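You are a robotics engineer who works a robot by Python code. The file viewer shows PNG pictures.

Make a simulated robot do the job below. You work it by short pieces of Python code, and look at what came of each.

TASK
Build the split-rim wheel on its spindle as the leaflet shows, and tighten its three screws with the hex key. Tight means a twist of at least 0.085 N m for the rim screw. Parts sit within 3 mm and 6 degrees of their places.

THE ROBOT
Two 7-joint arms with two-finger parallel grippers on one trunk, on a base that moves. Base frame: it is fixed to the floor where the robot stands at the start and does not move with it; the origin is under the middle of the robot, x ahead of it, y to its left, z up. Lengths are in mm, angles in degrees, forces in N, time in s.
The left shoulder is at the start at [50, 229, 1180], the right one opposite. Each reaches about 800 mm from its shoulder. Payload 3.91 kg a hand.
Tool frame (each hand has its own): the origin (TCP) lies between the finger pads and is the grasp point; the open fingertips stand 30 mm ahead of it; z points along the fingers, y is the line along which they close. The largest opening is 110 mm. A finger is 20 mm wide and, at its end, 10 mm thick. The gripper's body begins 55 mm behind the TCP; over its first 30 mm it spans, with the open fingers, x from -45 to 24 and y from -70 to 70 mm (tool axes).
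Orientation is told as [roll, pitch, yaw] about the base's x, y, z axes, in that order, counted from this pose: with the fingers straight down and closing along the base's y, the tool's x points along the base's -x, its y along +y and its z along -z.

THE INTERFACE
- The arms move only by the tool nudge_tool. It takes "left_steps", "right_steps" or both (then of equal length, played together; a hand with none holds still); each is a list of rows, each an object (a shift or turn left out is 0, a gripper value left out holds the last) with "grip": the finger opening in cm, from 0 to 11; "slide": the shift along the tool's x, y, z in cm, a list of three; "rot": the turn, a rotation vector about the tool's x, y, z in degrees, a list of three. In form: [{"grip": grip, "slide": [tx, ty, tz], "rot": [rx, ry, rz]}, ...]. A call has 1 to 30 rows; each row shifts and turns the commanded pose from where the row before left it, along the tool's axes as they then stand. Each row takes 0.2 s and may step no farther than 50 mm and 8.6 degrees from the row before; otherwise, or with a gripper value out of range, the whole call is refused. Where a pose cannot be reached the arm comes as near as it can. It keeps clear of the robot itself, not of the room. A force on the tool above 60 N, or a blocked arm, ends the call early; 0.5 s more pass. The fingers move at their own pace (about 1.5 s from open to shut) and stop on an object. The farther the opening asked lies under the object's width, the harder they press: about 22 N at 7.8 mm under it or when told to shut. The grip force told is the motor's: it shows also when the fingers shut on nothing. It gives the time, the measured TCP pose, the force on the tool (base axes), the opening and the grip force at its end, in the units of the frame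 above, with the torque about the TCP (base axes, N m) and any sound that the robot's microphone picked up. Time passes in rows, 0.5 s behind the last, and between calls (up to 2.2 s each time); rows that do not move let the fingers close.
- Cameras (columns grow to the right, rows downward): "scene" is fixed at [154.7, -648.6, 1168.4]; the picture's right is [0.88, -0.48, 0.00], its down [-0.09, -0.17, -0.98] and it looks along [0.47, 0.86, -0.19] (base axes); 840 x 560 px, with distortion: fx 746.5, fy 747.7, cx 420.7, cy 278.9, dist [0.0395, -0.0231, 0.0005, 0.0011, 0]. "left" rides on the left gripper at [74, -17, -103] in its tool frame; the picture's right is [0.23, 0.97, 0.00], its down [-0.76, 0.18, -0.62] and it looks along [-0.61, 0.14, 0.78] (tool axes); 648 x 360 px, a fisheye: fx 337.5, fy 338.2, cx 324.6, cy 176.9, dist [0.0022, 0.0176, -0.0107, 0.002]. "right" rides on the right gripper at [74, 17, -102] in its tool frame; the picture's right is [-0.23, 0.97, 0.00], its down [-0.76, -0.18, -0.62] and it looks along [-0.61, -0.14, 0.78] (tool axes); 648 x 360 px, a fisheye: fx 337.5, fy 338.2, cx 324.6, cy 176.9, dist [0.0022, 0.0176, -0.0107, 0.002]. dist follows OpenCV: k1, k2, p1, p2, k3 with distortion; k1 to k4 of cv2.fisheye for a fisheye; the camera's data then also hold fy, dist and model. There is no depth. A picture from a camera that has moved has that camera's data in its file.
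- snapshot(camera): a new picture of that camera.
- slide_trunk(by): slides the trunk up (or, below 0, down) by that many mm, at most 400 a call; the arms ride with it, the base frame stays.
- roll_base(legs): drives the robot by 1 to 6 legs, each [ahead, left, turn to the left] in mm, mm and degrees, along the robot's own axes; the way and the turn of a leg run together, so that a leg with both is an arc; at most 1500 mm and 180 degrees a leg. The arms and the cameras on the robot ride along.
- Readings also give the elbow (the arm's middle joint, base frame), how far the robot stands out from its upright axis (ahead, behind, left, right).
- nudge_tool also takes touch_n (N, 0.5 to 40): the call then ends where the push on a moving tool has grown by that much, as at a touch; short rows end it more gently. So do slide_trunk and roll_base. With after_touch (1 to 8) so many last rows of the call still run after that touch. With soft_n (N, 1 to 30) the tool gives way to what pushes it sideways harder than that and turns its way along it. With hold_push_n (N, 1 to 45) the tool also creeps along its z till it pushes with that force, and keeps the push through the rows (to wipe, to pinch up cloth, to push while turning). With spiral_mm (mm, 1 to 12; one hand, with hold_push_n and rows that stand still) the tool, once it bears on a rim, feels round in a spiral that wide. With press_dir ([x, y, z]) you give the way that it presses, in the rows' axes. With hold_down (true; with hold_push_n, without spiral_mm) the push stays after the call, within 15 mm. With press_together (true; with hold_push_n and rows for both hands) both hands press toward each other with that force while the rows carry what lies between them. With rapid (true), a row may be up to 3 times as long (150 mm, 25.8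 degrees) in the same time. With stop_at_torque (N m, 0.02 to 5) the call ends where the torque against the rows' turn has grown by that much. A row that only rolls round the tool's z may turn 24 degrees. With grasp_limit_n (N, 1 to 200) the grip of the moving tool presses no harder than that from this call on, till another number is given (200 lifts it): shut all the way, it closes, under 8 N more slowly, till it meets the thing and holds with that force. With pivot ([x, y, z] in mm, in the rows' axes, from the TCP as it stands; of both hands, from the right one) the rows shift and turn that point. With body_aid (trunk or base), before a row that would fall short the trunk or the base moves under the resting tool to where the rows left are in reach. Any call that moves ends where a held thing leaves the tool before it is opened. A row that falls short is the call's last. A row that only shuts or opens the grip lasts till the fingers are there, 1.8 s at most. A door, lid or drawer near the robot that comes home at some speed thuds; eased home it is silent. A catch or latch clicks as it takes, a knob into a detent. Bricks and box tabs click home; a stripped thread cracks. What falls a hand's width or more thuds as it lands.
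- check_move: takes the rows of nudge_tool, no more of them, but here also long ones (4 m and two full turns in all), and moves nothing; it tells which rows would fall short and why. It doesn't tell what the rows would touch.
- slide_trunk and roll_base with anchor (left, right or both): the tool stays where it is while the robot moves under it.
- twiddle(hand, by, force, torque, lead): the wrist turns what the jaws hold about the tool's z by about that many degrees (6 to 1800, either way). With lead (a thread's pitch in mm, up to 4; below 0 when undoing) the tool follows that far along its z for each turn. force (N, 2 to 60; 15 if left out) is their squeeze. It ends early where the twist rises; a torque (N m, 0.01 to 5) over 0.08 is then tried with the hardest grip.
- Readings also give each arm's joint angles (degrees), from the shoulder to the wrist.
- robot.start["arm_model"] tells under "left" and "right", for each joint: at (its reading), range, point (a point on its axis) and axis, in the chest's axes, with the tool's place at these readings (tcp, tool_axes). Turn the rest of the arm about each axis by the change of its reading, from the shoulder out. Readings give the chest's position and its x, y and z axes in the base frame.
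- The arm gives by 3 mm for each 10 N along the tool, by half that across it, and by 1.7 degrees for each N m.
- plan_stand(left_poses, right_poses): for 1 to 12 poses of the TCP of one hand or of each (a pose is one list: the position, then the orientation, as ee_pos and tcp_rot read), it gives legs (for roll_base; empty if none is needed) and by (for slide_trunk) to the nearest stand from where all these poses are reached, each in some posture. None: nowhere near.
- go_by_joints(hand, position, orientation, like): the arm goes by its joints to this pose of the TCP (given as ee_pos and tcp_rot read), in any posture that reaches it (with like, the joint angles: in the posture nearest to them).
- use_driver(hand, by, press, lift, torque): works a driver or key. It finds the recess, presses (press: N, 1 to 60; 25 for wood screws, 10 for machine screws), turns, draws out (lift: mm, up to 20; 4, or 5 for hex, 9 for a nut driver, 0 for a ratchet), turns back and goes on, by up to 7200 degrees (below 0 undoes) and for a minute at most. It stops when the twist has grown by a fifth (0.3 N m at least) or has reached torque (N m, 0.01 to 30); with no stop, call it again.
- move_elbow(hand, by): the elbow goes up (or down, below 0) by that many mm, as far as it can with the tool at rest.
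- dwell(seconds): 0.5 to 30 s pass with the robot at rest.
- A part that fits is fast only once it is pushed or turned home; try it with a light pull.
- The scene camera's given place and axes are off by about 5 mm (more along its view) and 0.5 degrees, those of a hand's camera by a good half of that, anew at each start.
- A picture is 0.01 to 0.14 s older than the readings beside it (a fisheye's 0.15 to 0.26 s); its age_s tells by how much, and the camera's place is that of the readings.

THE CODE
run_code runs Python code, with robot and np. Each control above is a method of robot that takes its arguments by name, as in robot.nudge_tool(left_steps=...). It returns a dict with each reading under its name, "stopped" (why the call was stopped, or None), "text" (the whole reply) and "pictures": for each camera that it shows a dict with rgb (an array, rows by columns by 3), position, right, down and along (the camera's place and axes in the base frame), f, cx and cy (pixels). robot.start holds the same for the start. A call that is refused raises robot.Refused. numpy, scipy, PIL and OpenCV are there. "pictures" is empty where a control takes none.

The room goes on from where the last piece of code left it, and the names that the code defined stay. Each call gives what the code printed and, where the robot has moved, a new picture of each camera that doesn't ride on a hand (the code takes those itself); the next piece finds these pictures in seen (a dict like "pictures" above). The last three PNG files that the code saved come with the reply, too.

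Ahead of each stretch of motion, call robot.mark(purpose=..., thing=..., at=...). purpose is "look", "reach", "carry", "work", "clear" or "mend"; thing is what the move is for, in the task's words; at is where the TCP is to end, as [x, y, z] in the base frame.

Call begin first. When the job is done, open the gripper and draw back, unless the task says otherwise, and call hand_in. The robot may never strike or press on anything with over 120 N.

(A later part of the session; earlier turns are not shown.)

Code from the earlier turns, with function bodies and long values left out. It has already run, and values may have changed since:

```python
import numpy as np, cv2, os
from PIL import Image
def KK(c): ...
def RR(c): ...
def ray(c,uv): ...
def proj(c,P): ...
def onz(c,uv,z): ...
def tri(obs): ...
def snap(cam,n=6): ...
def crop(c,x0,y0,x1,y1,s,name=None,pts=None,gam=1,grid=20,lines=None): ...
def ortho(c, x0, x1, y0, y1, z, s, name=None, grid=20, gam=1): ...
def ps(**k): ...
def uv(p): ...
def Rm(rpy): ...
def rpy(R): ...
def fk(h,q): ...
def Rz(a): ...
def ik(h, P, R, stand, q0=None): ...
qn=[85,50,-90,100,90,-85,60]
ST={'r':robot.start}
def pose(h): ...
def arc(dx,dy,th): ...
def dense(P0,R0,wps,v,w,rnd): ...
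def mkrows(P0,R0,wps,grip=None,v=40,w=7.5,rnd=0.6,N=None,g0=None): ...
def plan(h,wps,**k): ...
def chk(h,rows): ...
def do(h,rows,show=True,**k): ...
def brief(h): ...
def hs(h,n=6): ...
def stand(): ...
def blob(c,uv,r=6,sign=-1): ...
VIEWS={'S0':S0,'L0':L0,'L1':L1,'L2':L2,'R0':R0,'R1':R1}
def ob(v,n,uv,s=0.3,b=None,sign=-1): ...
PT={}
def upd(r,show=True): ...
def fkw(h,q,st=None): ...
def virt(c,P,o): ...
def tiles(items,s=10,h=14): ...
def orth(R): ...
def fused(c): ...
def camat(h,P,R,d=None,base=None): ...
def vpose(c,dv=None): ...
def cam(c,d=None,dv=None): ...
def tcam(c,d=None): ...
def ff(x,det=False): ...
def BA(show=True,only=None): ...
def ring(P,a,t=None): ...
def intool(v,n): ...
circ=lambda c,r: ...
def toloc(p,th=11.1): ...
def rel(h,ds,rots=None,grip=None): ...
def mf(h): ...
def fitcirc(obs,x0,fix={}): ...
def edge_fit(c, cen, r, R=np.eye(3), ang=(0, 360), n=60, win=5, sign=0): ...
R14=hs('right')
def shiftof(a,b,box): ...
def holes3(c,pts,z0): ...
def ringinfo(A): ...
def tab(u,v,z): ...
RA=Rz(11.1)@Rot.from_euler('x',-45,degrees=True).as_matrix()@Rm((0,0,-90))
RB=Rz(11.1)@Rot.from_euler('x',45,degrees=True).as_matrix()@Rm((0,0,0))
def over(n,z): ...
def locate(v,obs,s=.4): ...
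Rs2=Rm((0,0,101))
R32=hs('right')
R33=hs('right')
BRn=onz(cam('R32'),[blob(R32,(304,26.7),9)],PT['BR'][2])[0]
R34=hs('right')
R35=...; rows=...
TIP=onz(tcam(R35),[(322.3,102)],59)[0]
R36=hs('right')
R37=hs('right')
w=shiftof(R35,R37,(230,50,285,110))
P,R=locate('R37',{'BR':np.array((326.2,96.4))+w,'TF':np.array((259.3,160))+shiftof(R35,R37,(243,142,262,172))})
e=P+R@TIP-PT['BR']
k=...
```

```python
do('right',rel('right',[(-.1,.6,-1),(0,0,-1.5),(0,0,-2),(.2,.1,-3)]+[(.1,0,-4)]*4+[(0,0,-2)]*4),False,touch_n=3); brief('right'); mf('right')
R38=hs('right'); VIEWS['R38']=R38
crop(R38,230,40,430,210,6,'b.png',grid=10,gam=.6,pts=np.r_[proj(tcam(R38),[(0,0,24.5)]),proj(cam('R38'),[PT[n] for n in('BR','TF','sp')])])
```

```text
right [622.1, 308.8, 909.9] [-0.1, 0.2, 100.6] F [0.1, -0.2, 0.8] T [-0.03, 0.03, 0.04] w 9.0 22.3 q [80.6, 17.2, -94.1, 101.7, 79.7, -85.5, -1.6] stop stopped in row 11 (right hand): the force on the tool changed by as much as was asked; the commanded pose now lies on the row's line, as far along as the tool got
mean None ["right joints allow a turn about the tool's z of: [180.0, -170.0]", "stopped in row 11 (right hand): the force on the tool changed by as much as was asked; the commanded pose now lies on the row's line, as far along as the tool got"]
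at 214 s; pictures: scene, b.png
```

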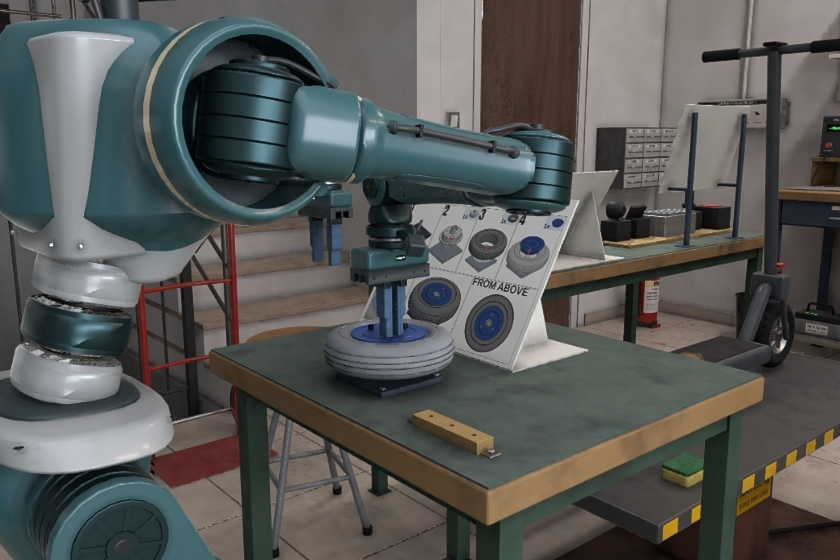

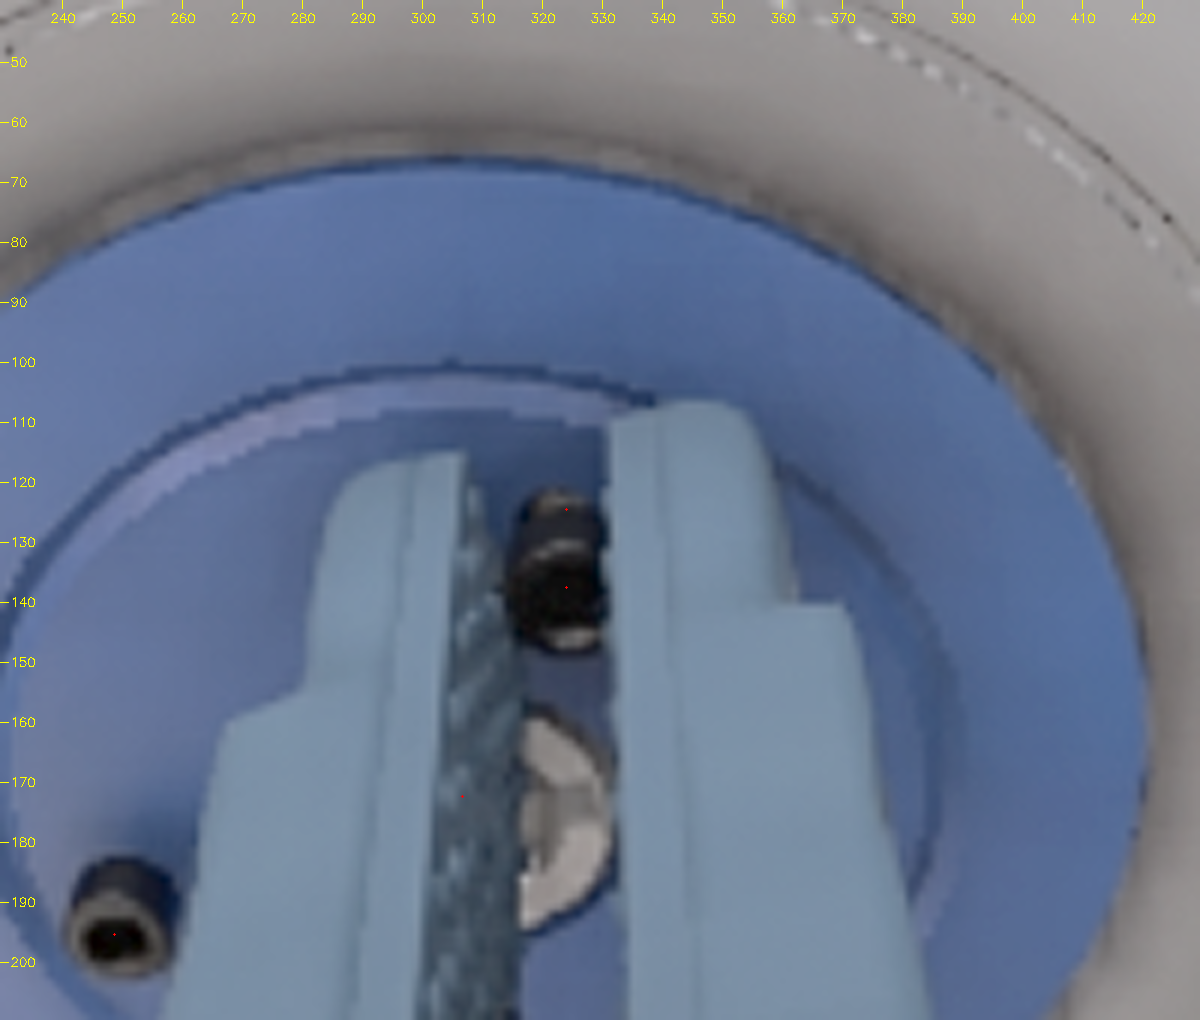

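```python
robot.mark(purpose='work',thing='rim screw',at=[622.9,309.1,908])
r=upd(robot.twiddle(hand='right',by=900,lead=0.8),False); brief('right'); print(r['clock'],r['right_elbow'],r['text'].split('\n')[-3:])
R39=hs('right'); VIEWS['R39']=R39
crop(R39,230,40,430,210,5,'a.png',grid=10,gam=.6)
L22=hs('left'); VIEWS['L22']=L22
crop(L22,175,65,300,125,11,'b.png',grid=10,gam=.6)
crop(R14,555,40,648,135,10,'c.png',grid=10,gam=.6)
```

```text
right [621.8, 308.6, 906.4] [-0.2, 0.4, 99.8] F [0.7, -0.1, -0.1] T [0.01, -0.02, 0.0] w 17.0 0.0 q [64.8, 15.8, -77.2, 101.6, 66.8, -100.1, -5.1] stop None
264.9 [630.1, 13.6, 1057.4] ['chest axes: [[0.9721, 0.2348, 0.0], [-0.2348, 0.9721, 0.0], [0.0, 0.0, 1.0]]', 'fingers rolled: 900.0', 'strokes: 7']
at 265 s; pictures: scene, a.png, b.png, c.png
```

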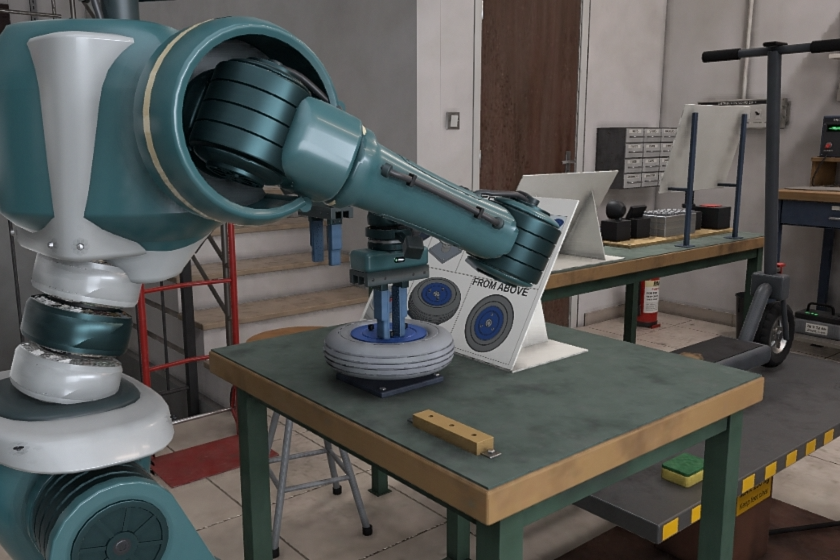

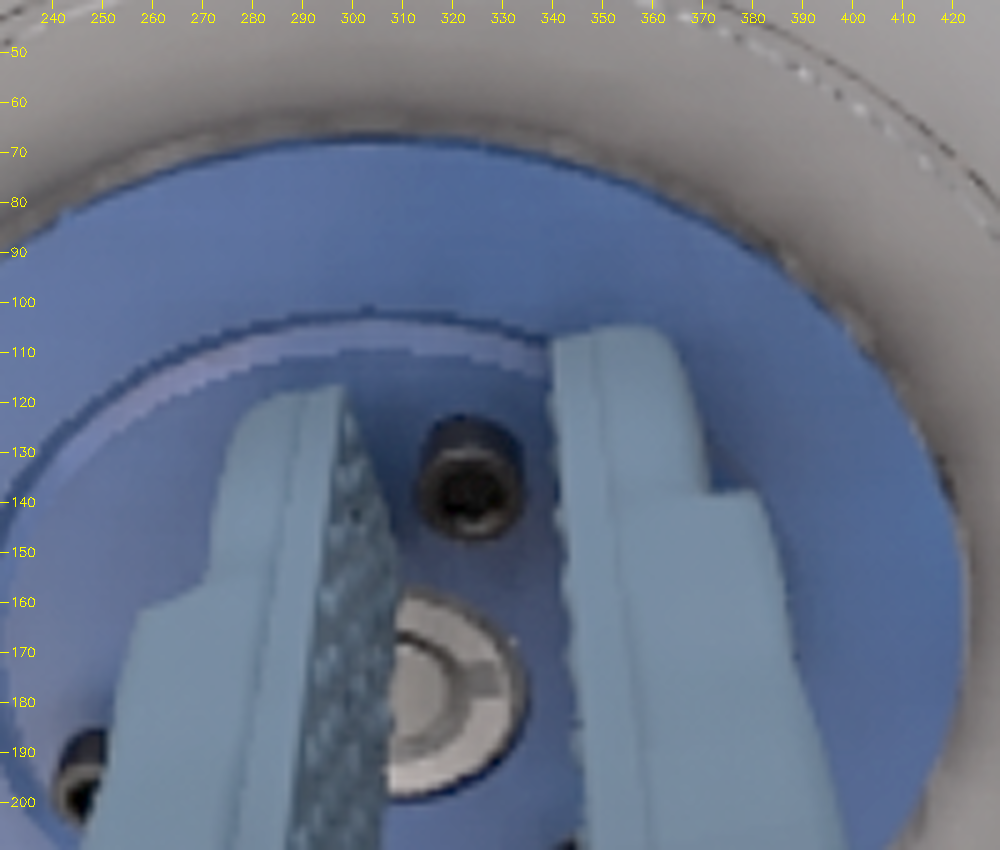

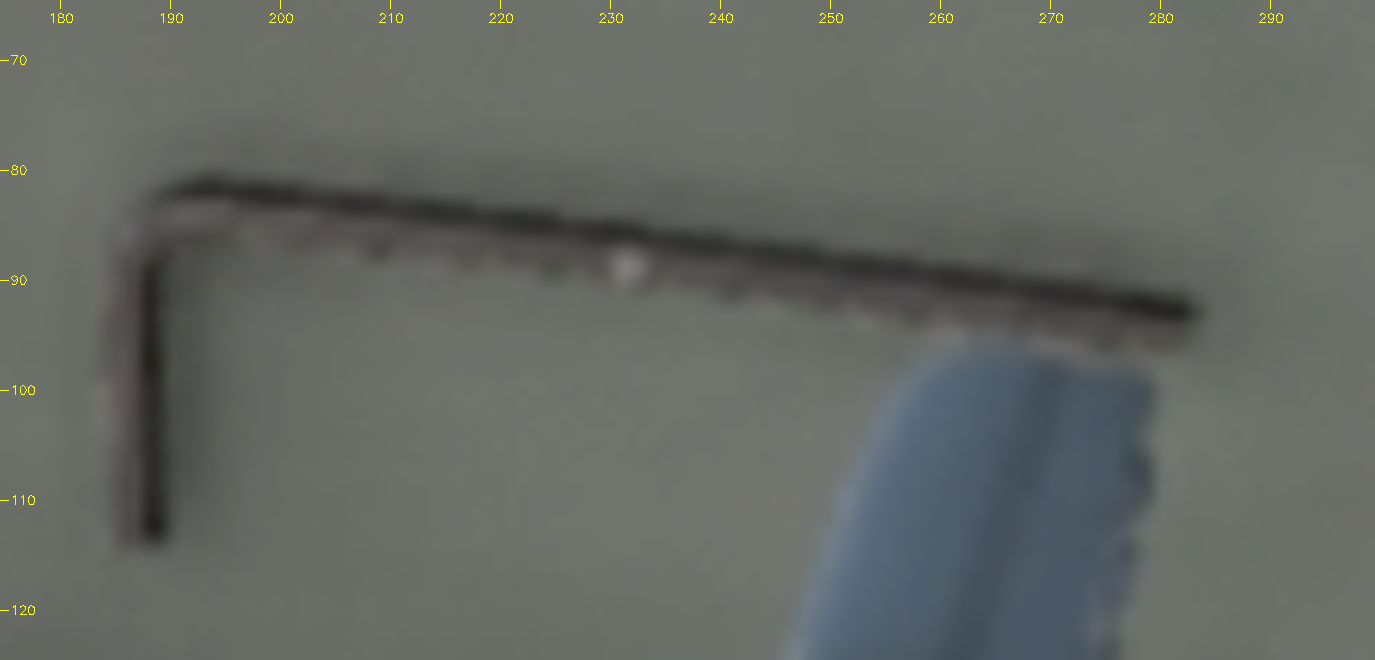

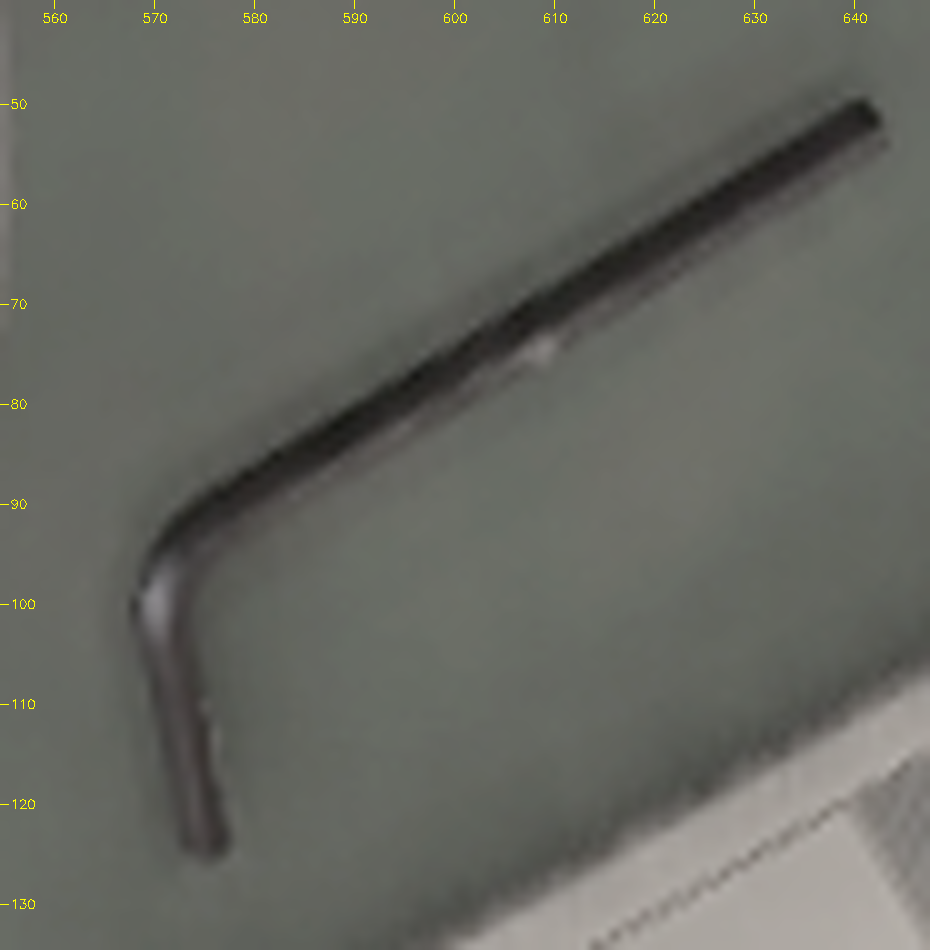

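```python
P,R=locate('L22',{'kt':(283.3,93.8),'ks':(187.3,113.7)})
kk=onz(cam('L22'),[(283,93.8),(195,83.3),(187.3,113.7),(187.2,90)],PT['kt'][2]); ek=kk[0]-kk[1]; ek/=np.linalg.norm(ek)
corner=kk[0]+ek*((kk[2]-kk[0])@ek); print(kk.round(1),corner,np.linalg.norm(corner-kk[0]),np.linalg.norm(corner-kk[2]),np.degrees(np.arctan2(ek[1],ek[0])))
kyaw=np.degrees(np.arctan2(ek[1],ek[0]))-180; Rk=Rm((0,0,kyaw)); Pk=kk[0]-22*ek; print(kyaw,Pk)
K=tab(120,440,985); PA=K+68*RA[:,0]-29.5*RA[:,2]; PB=K+15*RB[:,2]; PBw=PB-75*RB[:,2]; print(PA,PB,PBw)
st=stand()
print(ik('left',PA,RA,st,qn),ik('right',PB,RB,st,qn),ik('right',PBw,RB,st,qn))
P,R=pose('right')
rr=mkrows(P,R,[((P[0],P[1],928),R,16),((620,315,965),(0,0,85)),(PBw-20*RB[:,2],RB)],rnd=.7,grip=2.4)
lr=plan('left',[((Pk[0]-8,Pk[1]+4,915),(0,0,kyaw+20)),((Pk[0],Pk[1],875),Rk),((Pk[0],Pk[1],846),Rk,15)],N=len(rr),grip=2.0,rnd=.8)
print(len(rr),max(np.linalg.norm(r['rot']) for r in lr+rr),robot.check_move(left_steps=lr,right_steps=rr)['text'])
```

```text
L22 delta [-0.13  0.47  0.1   0.02 -0.    0.02] res [ 0.2 -0.1 -0.1  0.1]
[[693.3 581.1 801.6]
 [714.2 501.  801.6]
 [748.6 500.7 801.6]
 [723.7 495.1 801.6]] [716.43377918 492.353774   801.62677426] 91.715996644369 33.27541999455244 104.591516373883
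-75.408483626117 [698.87050216 559.82118457 801.62677426]
[587.77242957 489.5245811  957.77638892] [599.00345059 432.2795886  974.39339828] [ 609.21346969  380.23868632 1027.42640687]
(array([ 53.,  65., -62., 112., 111., -63., -59.]), np.float64(0.0), array([ 291.,  751., 1099.])) (array([ 67.,  18., -78., 103.,  75., -54.,  83.]), np.float64(0.0), array([ 632.,    3., 1068.])) (array([ 73.,  27., -75., 111.,  84., -57.,  82.]), np.float64(0.0), array([ 638.,  -47., 1104.]))
18 7.2864413584162095 every row is in reach
at 265 s; pictures: scene
```

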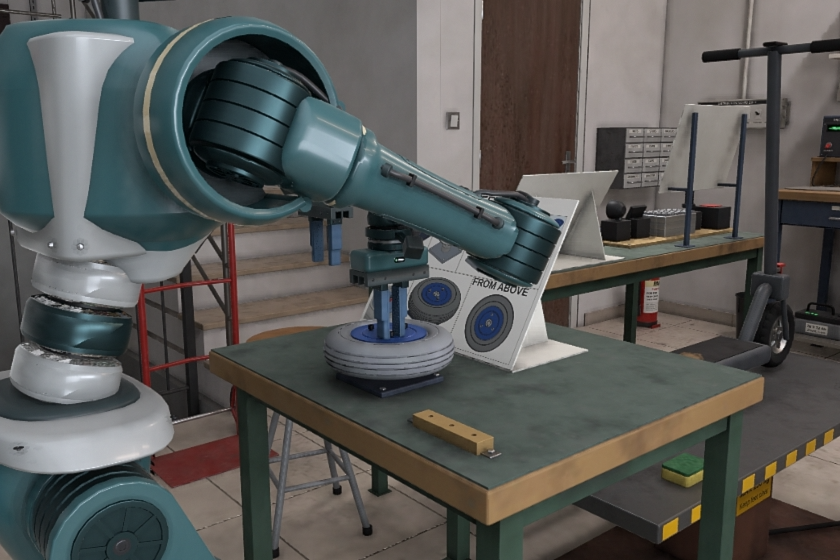

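```python
robot.mark(purpose='reach',thing='hex key',at=[float(Pk[0]),float(Pk[1]),831.5])
upd(robot.nudge_tool(left_steps=lr,right_steps=rr),False); brief('left'); brief('right'); print(ST['r']['right_elbow'])
L23=hs('left'); VIEWS['L23']=L23; R40=hs('right'); VIEWS['R40']=R40
crop(L23,240,40,420,240,5,'a.png',grid=10,gam=.6,pts=np.r_[proj(cam('L23'),[kk[0],Pk,corner,kk[2]]),proj(tcam(L23),[(x,0,44) for x in(22,0,-30)])])
crop(R40,0,0,648,360,2,'b.png',grid=40,gam=.8)
```

```text
left [700.7, 560.4, 845.3] [-0.3, 0.1, -75.2] F [0.4, 0.3, 0.5] T [0.01, 0.03, 0.03] w 19.6 0.0 q [76.5, 37.1, -95.6, 78.0, 82.2, -74.7, -46.2] stop None
right [612.2, 367.8, 1040.8] [44.8, -0.1, 11.0] F [0.8, -0.1, 0.3] T [0.01, -0.01, -0.01] w 23.8 0.0 q [57.4, 22.0, -53.8, 112.9, 76.5, -76.2, 79.0] stop None
[612.4, -28.3, 1034.9]
at 269 s; pictures: scene, a.png, b.png
```

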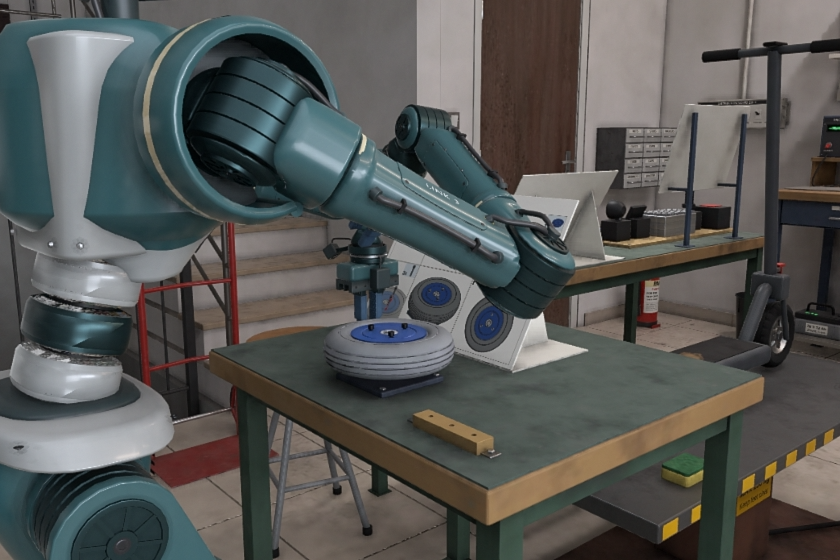

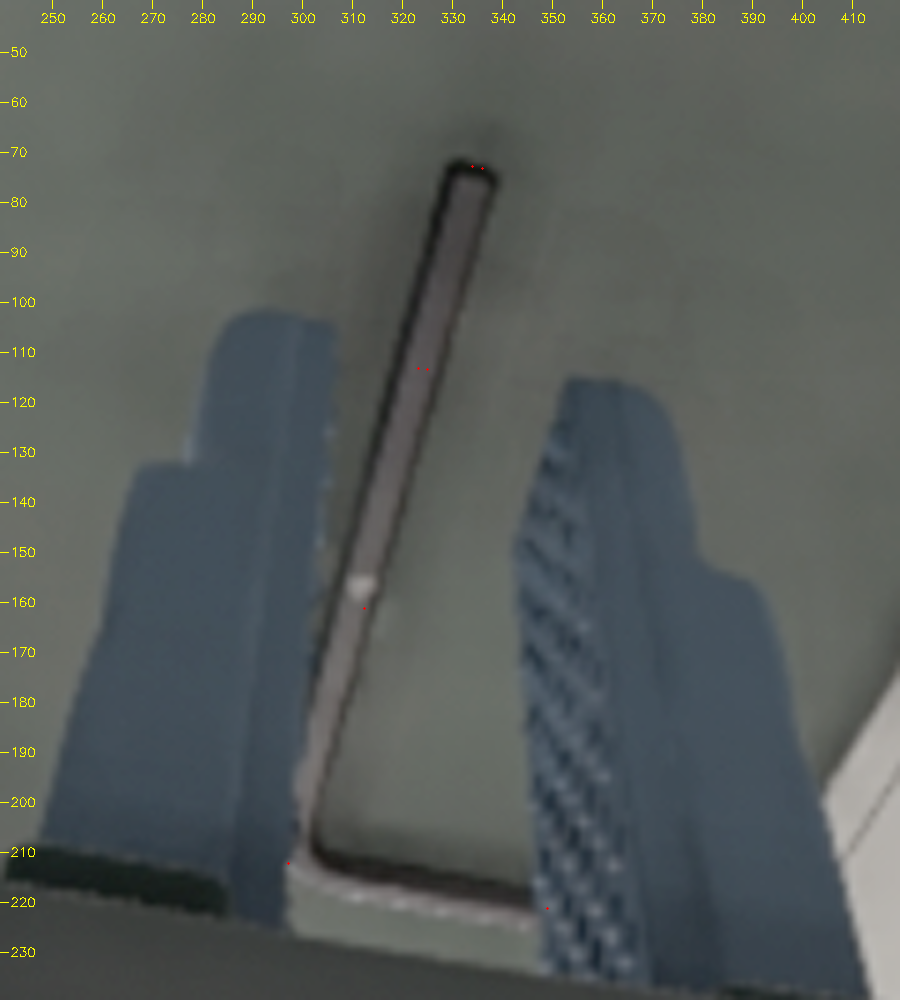

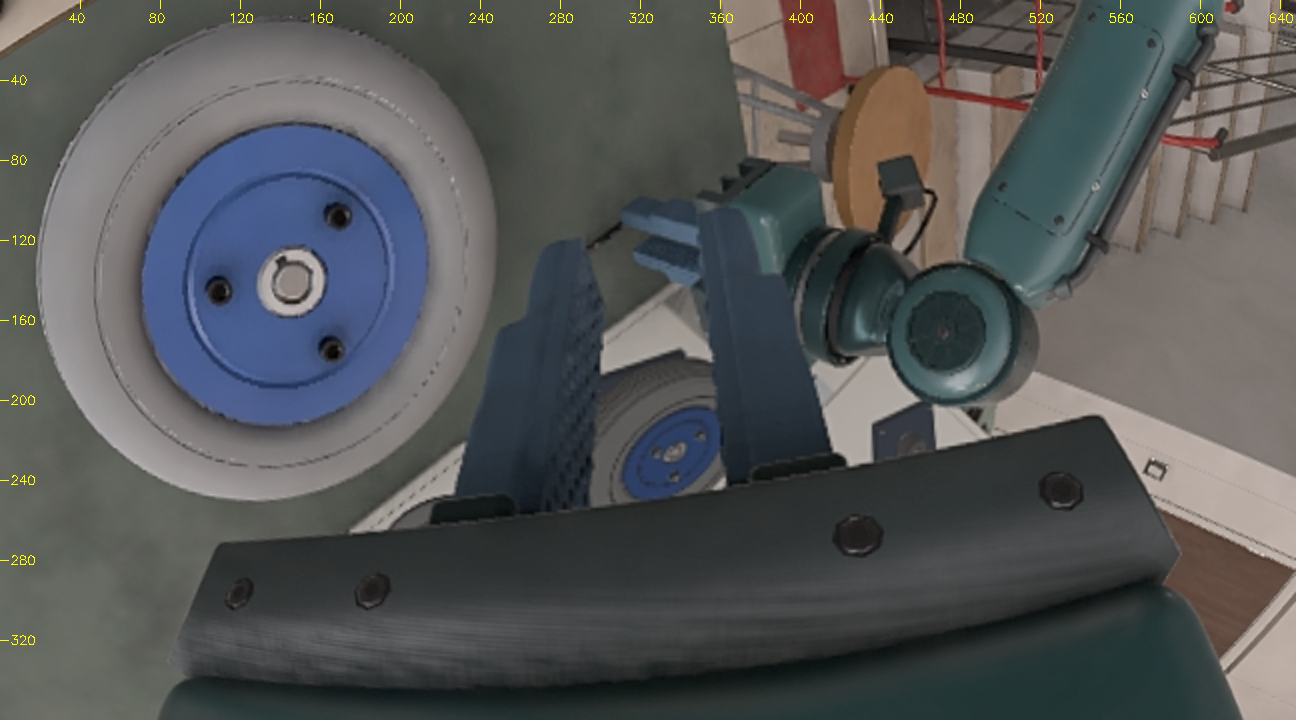

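```python
do('left',rel('left',[(-.7,-.2,-4),(0,0,-4),(0,0,-3),(0,0,-1.5),(0,0,-1.5),(0,0,-1.5),(0,0,-1.5)]),False,touch_n=2.5); brief('left')
KEYPOSE=pose('left')
do('left',[{'grip':0}],False); brief('left')
L24=hs('left'); VIEWS['L24']=L24
crop(L24,260,40,400,240,5,'a.png',grid=10,gam=.6,pts=proj(tcam(L24),[(x,0,30) for x in(22,0,-30,-69)]))
```

```text
left [699.1, 560.6, 830.0] [-0.3, 0.2, -75.2] F [-0.4, -0.9, -0.1] T [0.04, 0.03, 0.04] w 19.6 0.2 q [75.0, 36.6, -95.9, 76.8, 81.4, -73.3, -46.6] stop None
left [699.1, 560.5, 829.8] [-0.3, 0.1, -75.2] F [0.3, 0.3, 0.2] T [0.0, 0.03, 0.0] w 4.6 22.0 q [75.0, 36.6, -95.9, 76.8, 81.4, -73.3, -46.6] stop None
at 271 s; pictures: scene, a.png
```

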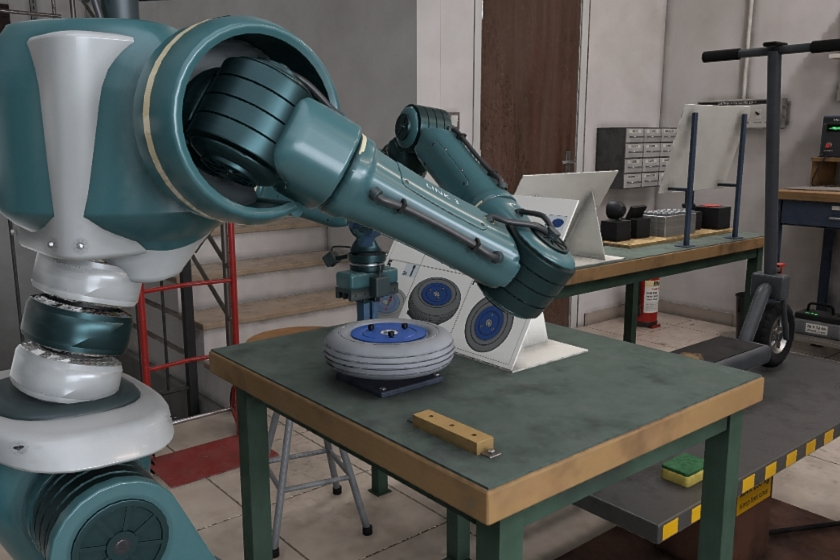

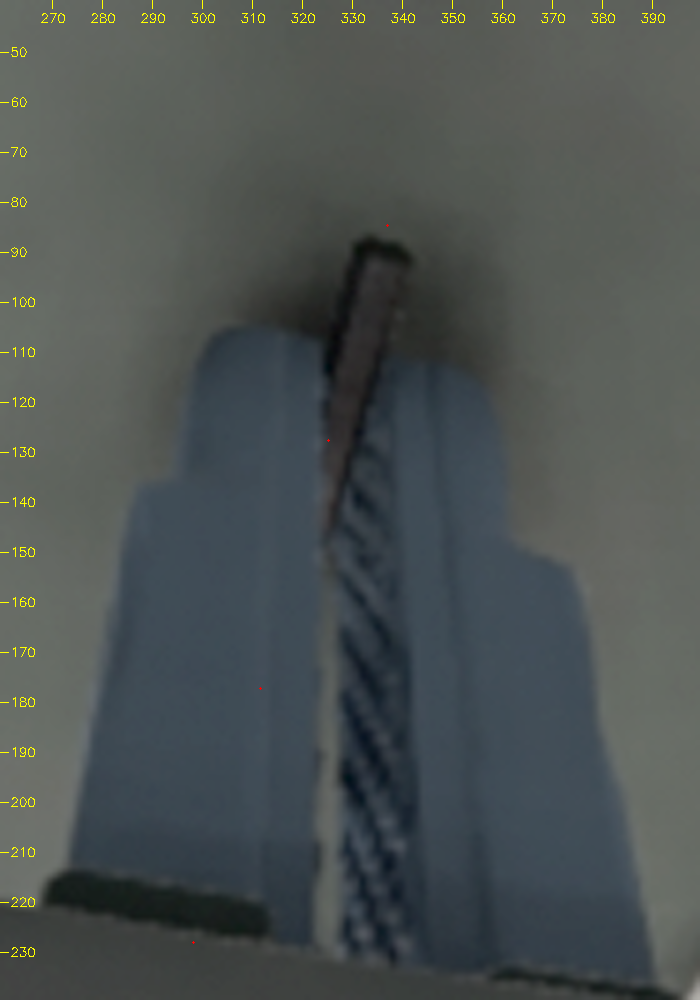

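```python
robot.mark(purpose='carry',thing='hex key',at=[float(x) for x in PA])
do('left',rel('left',[(0,0,3),(0,0,6),(0,0,7),(0,0,4)]),False); brief('left')
L25=hs('left'); R41=hs('right')
Image.fromarray(np.hstack([crop(c,290,70,380,160,7,None,grid=10,gam=.6) for c in (L24,L25)])).save('a.png')
crop(R41,260,80,370,160,10,'b.png',grid=10,gam=.6)
S14=snap('scene'); crop(S14,340,280,430,345,12,'c.png',grid=10,gam=.7)
```

```text
left [699.9, 560.0, 848.8] [-0.3, 0.2, -75.2] F [0.1, -0.2, 0.1] T [0.01, 0.01, 0.0] w 4.6 22.2 q [76.5, 37.3, -95.0, 78.6, 81.9, -75.4, -45.9] stop None
at 272 s; pictures: scene, a.png, b.png, c.png
```

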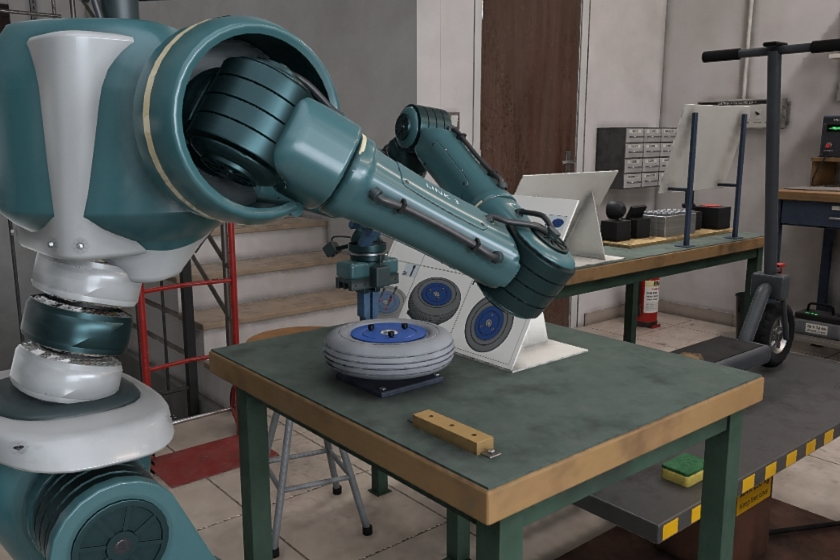

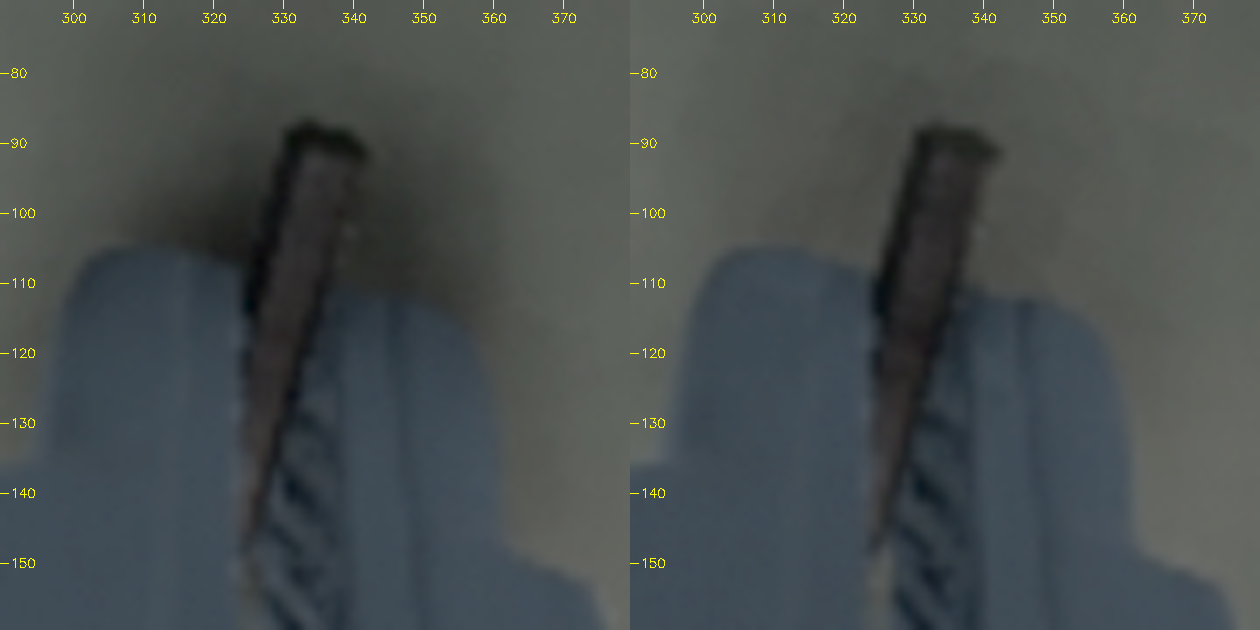

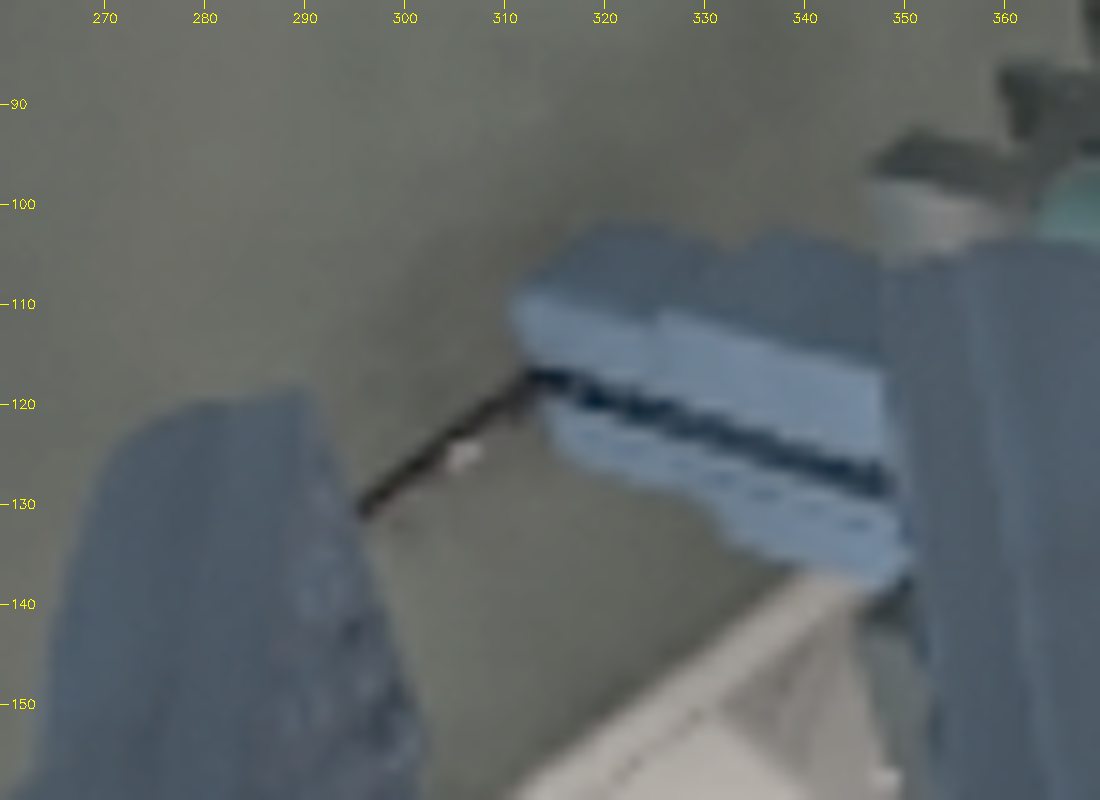

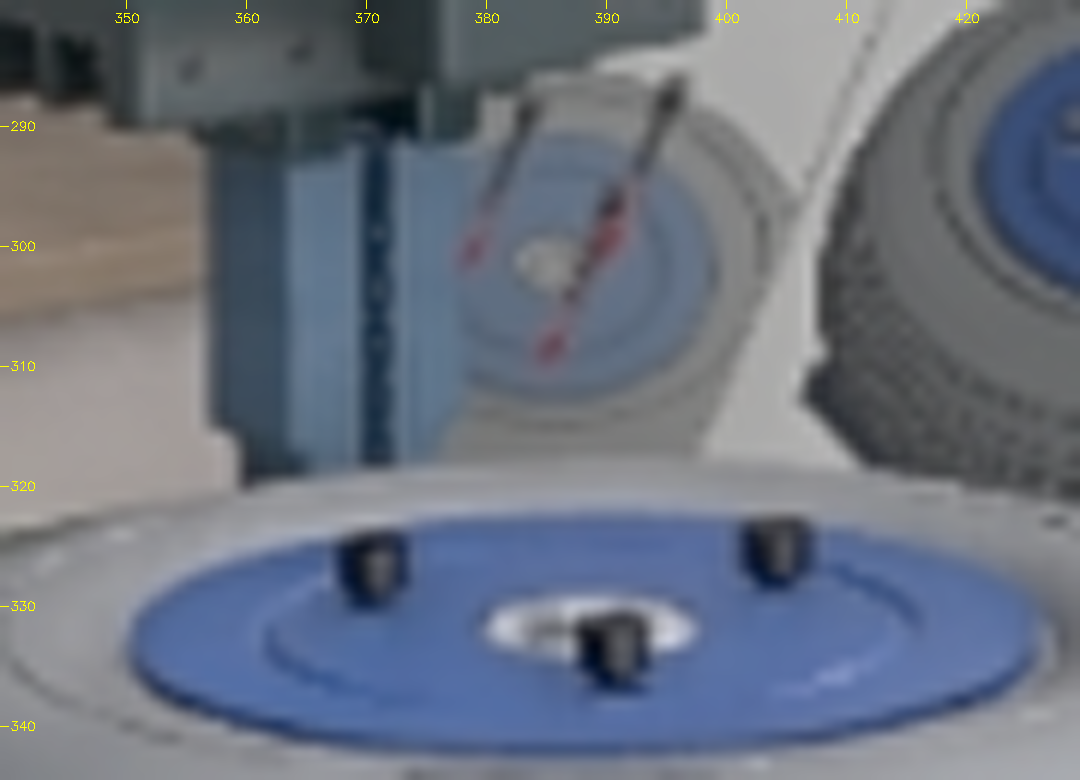

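```python
PA=K+70.7*RA[:,0]-28.5*RA[:,2]
lr=plan('left',[((690,555,890),Rm((0,0,-76)),22),(PA,RA)],v=25,w=6,rnd=.9); chk('left',lr)
do('left',lr,False); brief('left'); brief('right')
L26=hs('left'); VIEWS['L26']=L26; R42=hs('right'); VIEWS['R42']=R42
def keypts(v):
    P,R=vpose(v); return np.array([P+R@np.array(p) for p in[(21,0,28.5),(-70.7,0,28.5),(-70.7,33.3,28.5),(-25,0,28.5)]])
kp=keypts('L26')
crop(R42,240,20,420,190,7,'a.png',grid=10,gam=.7,pts=proj(cam('R42'),kp))
crop(L26,0,0,648,360,2,'b.png',grid=40,gam=.7,pts=proj(cam('L26'),kp))
P,R=vpose('R42'); print(((kp-P)@R).round(1))
```

```text
14 rows: every row is in reach
left [585.4, 493.0, 956.0] [0.6, -45.2, -79.6] F [0.6, -0.5, 1.0] T [0.01, 0.03, -0.03] w 4.6 21.7 q [66.5, 67.4, -78.7, 111.5, 117.2, -56.8, -63.2] stop None
right [612.2, 367.9, 1041.1] [44.8, -0.2, 11.1] F [0.1, 0.6, -0.2] T [0.02, -0.02, 0.0] w 23.8 0.0 q [57.6, 21.9, -53.7, 112.9, 76.7, -76.4, 79.0] stop None
[[  2.6   2.9 171.8]
 [  3.2   3.   80.1]
 [-30.1   3.   79.9]
 [  2.9   2.9 125.8]]
at 275 s; pictures: scene, a.png, b.png
```

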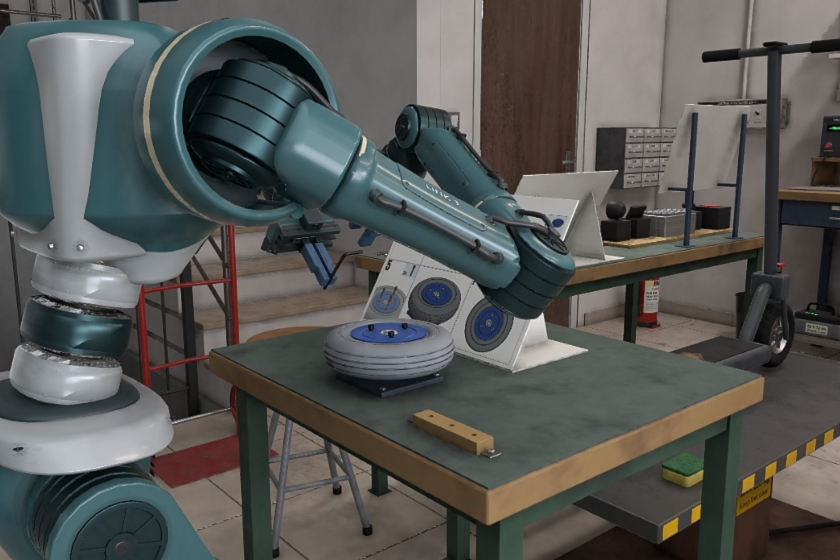

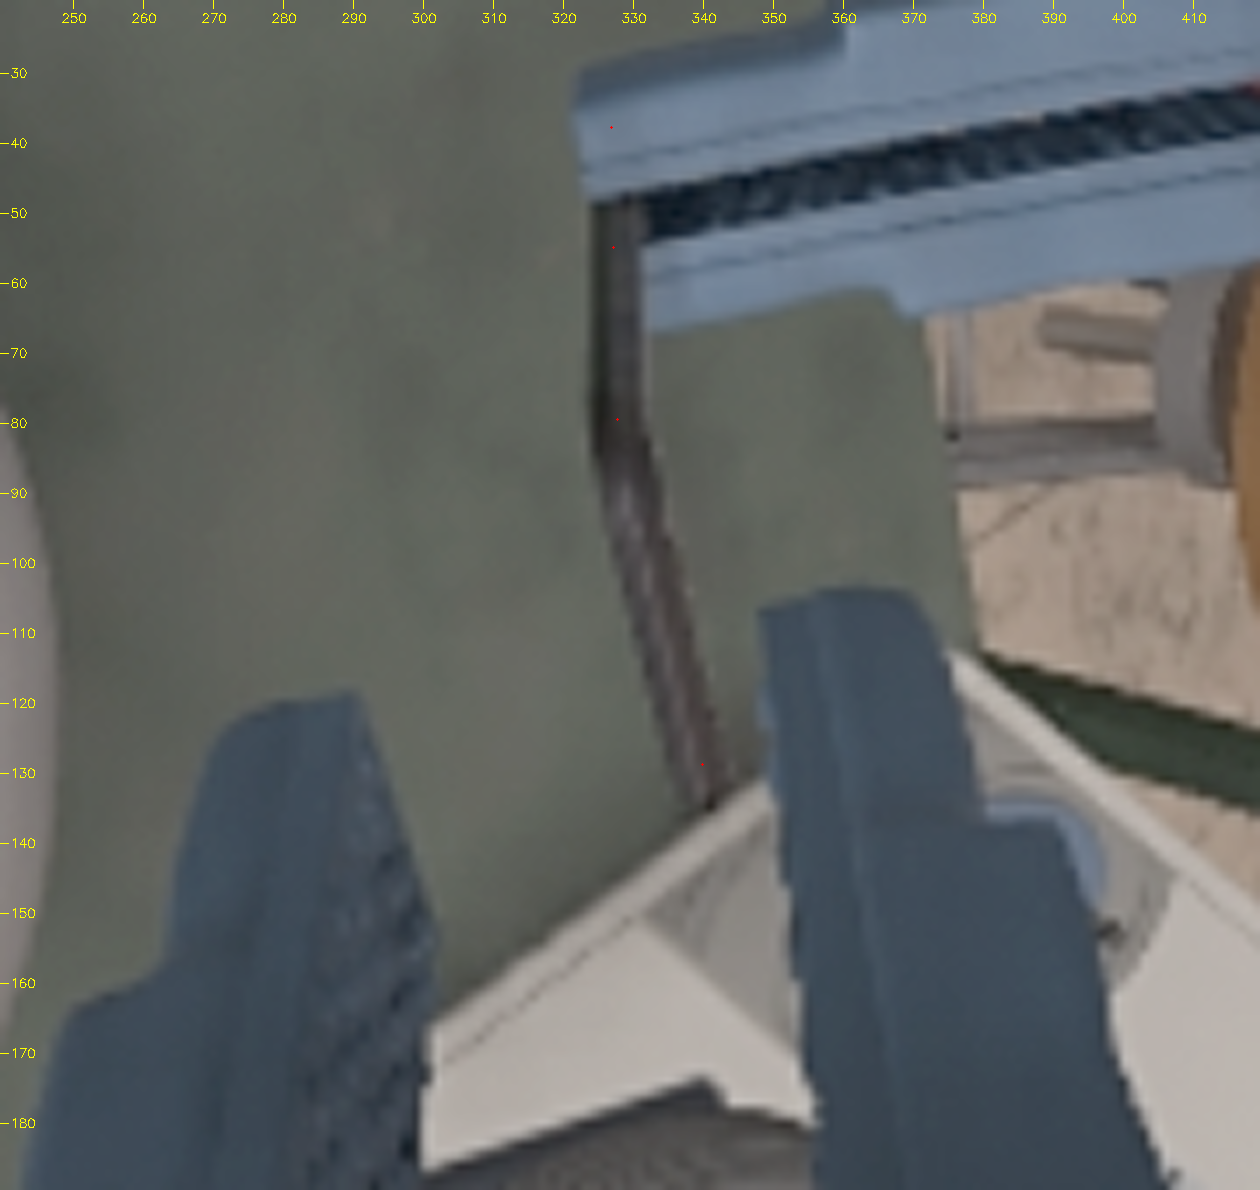

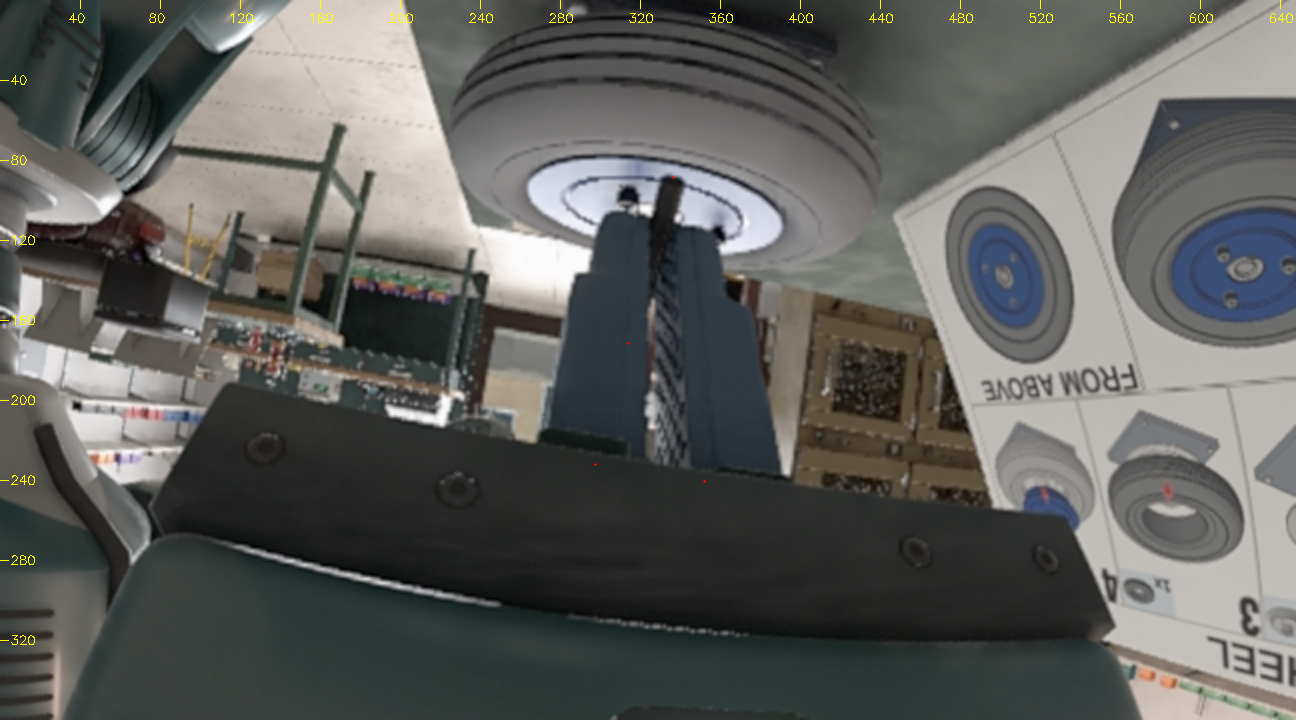

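```python
robot.mark(purpose='reach',thing='hex key',at=[float(x) for x in PB])
do('right',[{'slide':[.03,.06,.8]},{'slide':[.06,.11,2.0]},{'slide':[.05,.08,2.2]},{'slide':[.01,.03,1.2]},{'slide':[0,0,.3]}],False); brief('right'); brief('left')
R43=hs('right'); VIEWS['R43']=R43
kp=keypts('L26'); P,R=vpose('R43'); print(((kp-P)@R).round(1))
crop(R43,260,20,420,220,6,'a.png',grid=10,gam=.7,pts=proj(tcam(R43),[(0,0,z) for z in(15,45,76,107)]+[(-33.3,0,15)]))
S15=snap('scene',10); crop(S15,300,215,390,300,12,'b.png',grid=10,gam=.7,pts=proj(cam('S0'),[P+R@np.array((0,0,z)) for z in(15,30,45,60,76,107)]))
```

```text
right [603.1, 413.9, 999.0] [44.8, -0.2, 11.1] F [-0.4, 0.3, -0.1] T [0.02, -0.02, -0.01] w 23.8 0.0 q [55.0, 15.3, -59.4, 106.6, 69.3, -71.8, 78.2] stop None
left [585.6, 493.1, 956.0] [0.6, -45.2, -79.6] F [0.2, -0.2, 0.2] T [0.01, 0.01, 0.03] w 4.6 21.7 q [66.6, 67.4, -78.7, 111.5, 117.2, -56.9, -63.1] stop None
[[  2.   -1.  108.5]
 [  2.6  -0.9  16.8]
 [-30.7  -0.9  16.6]
 [  2.3  -0.9  62.5]]
at 277 s; pictures: scene, a.png, b.png
```

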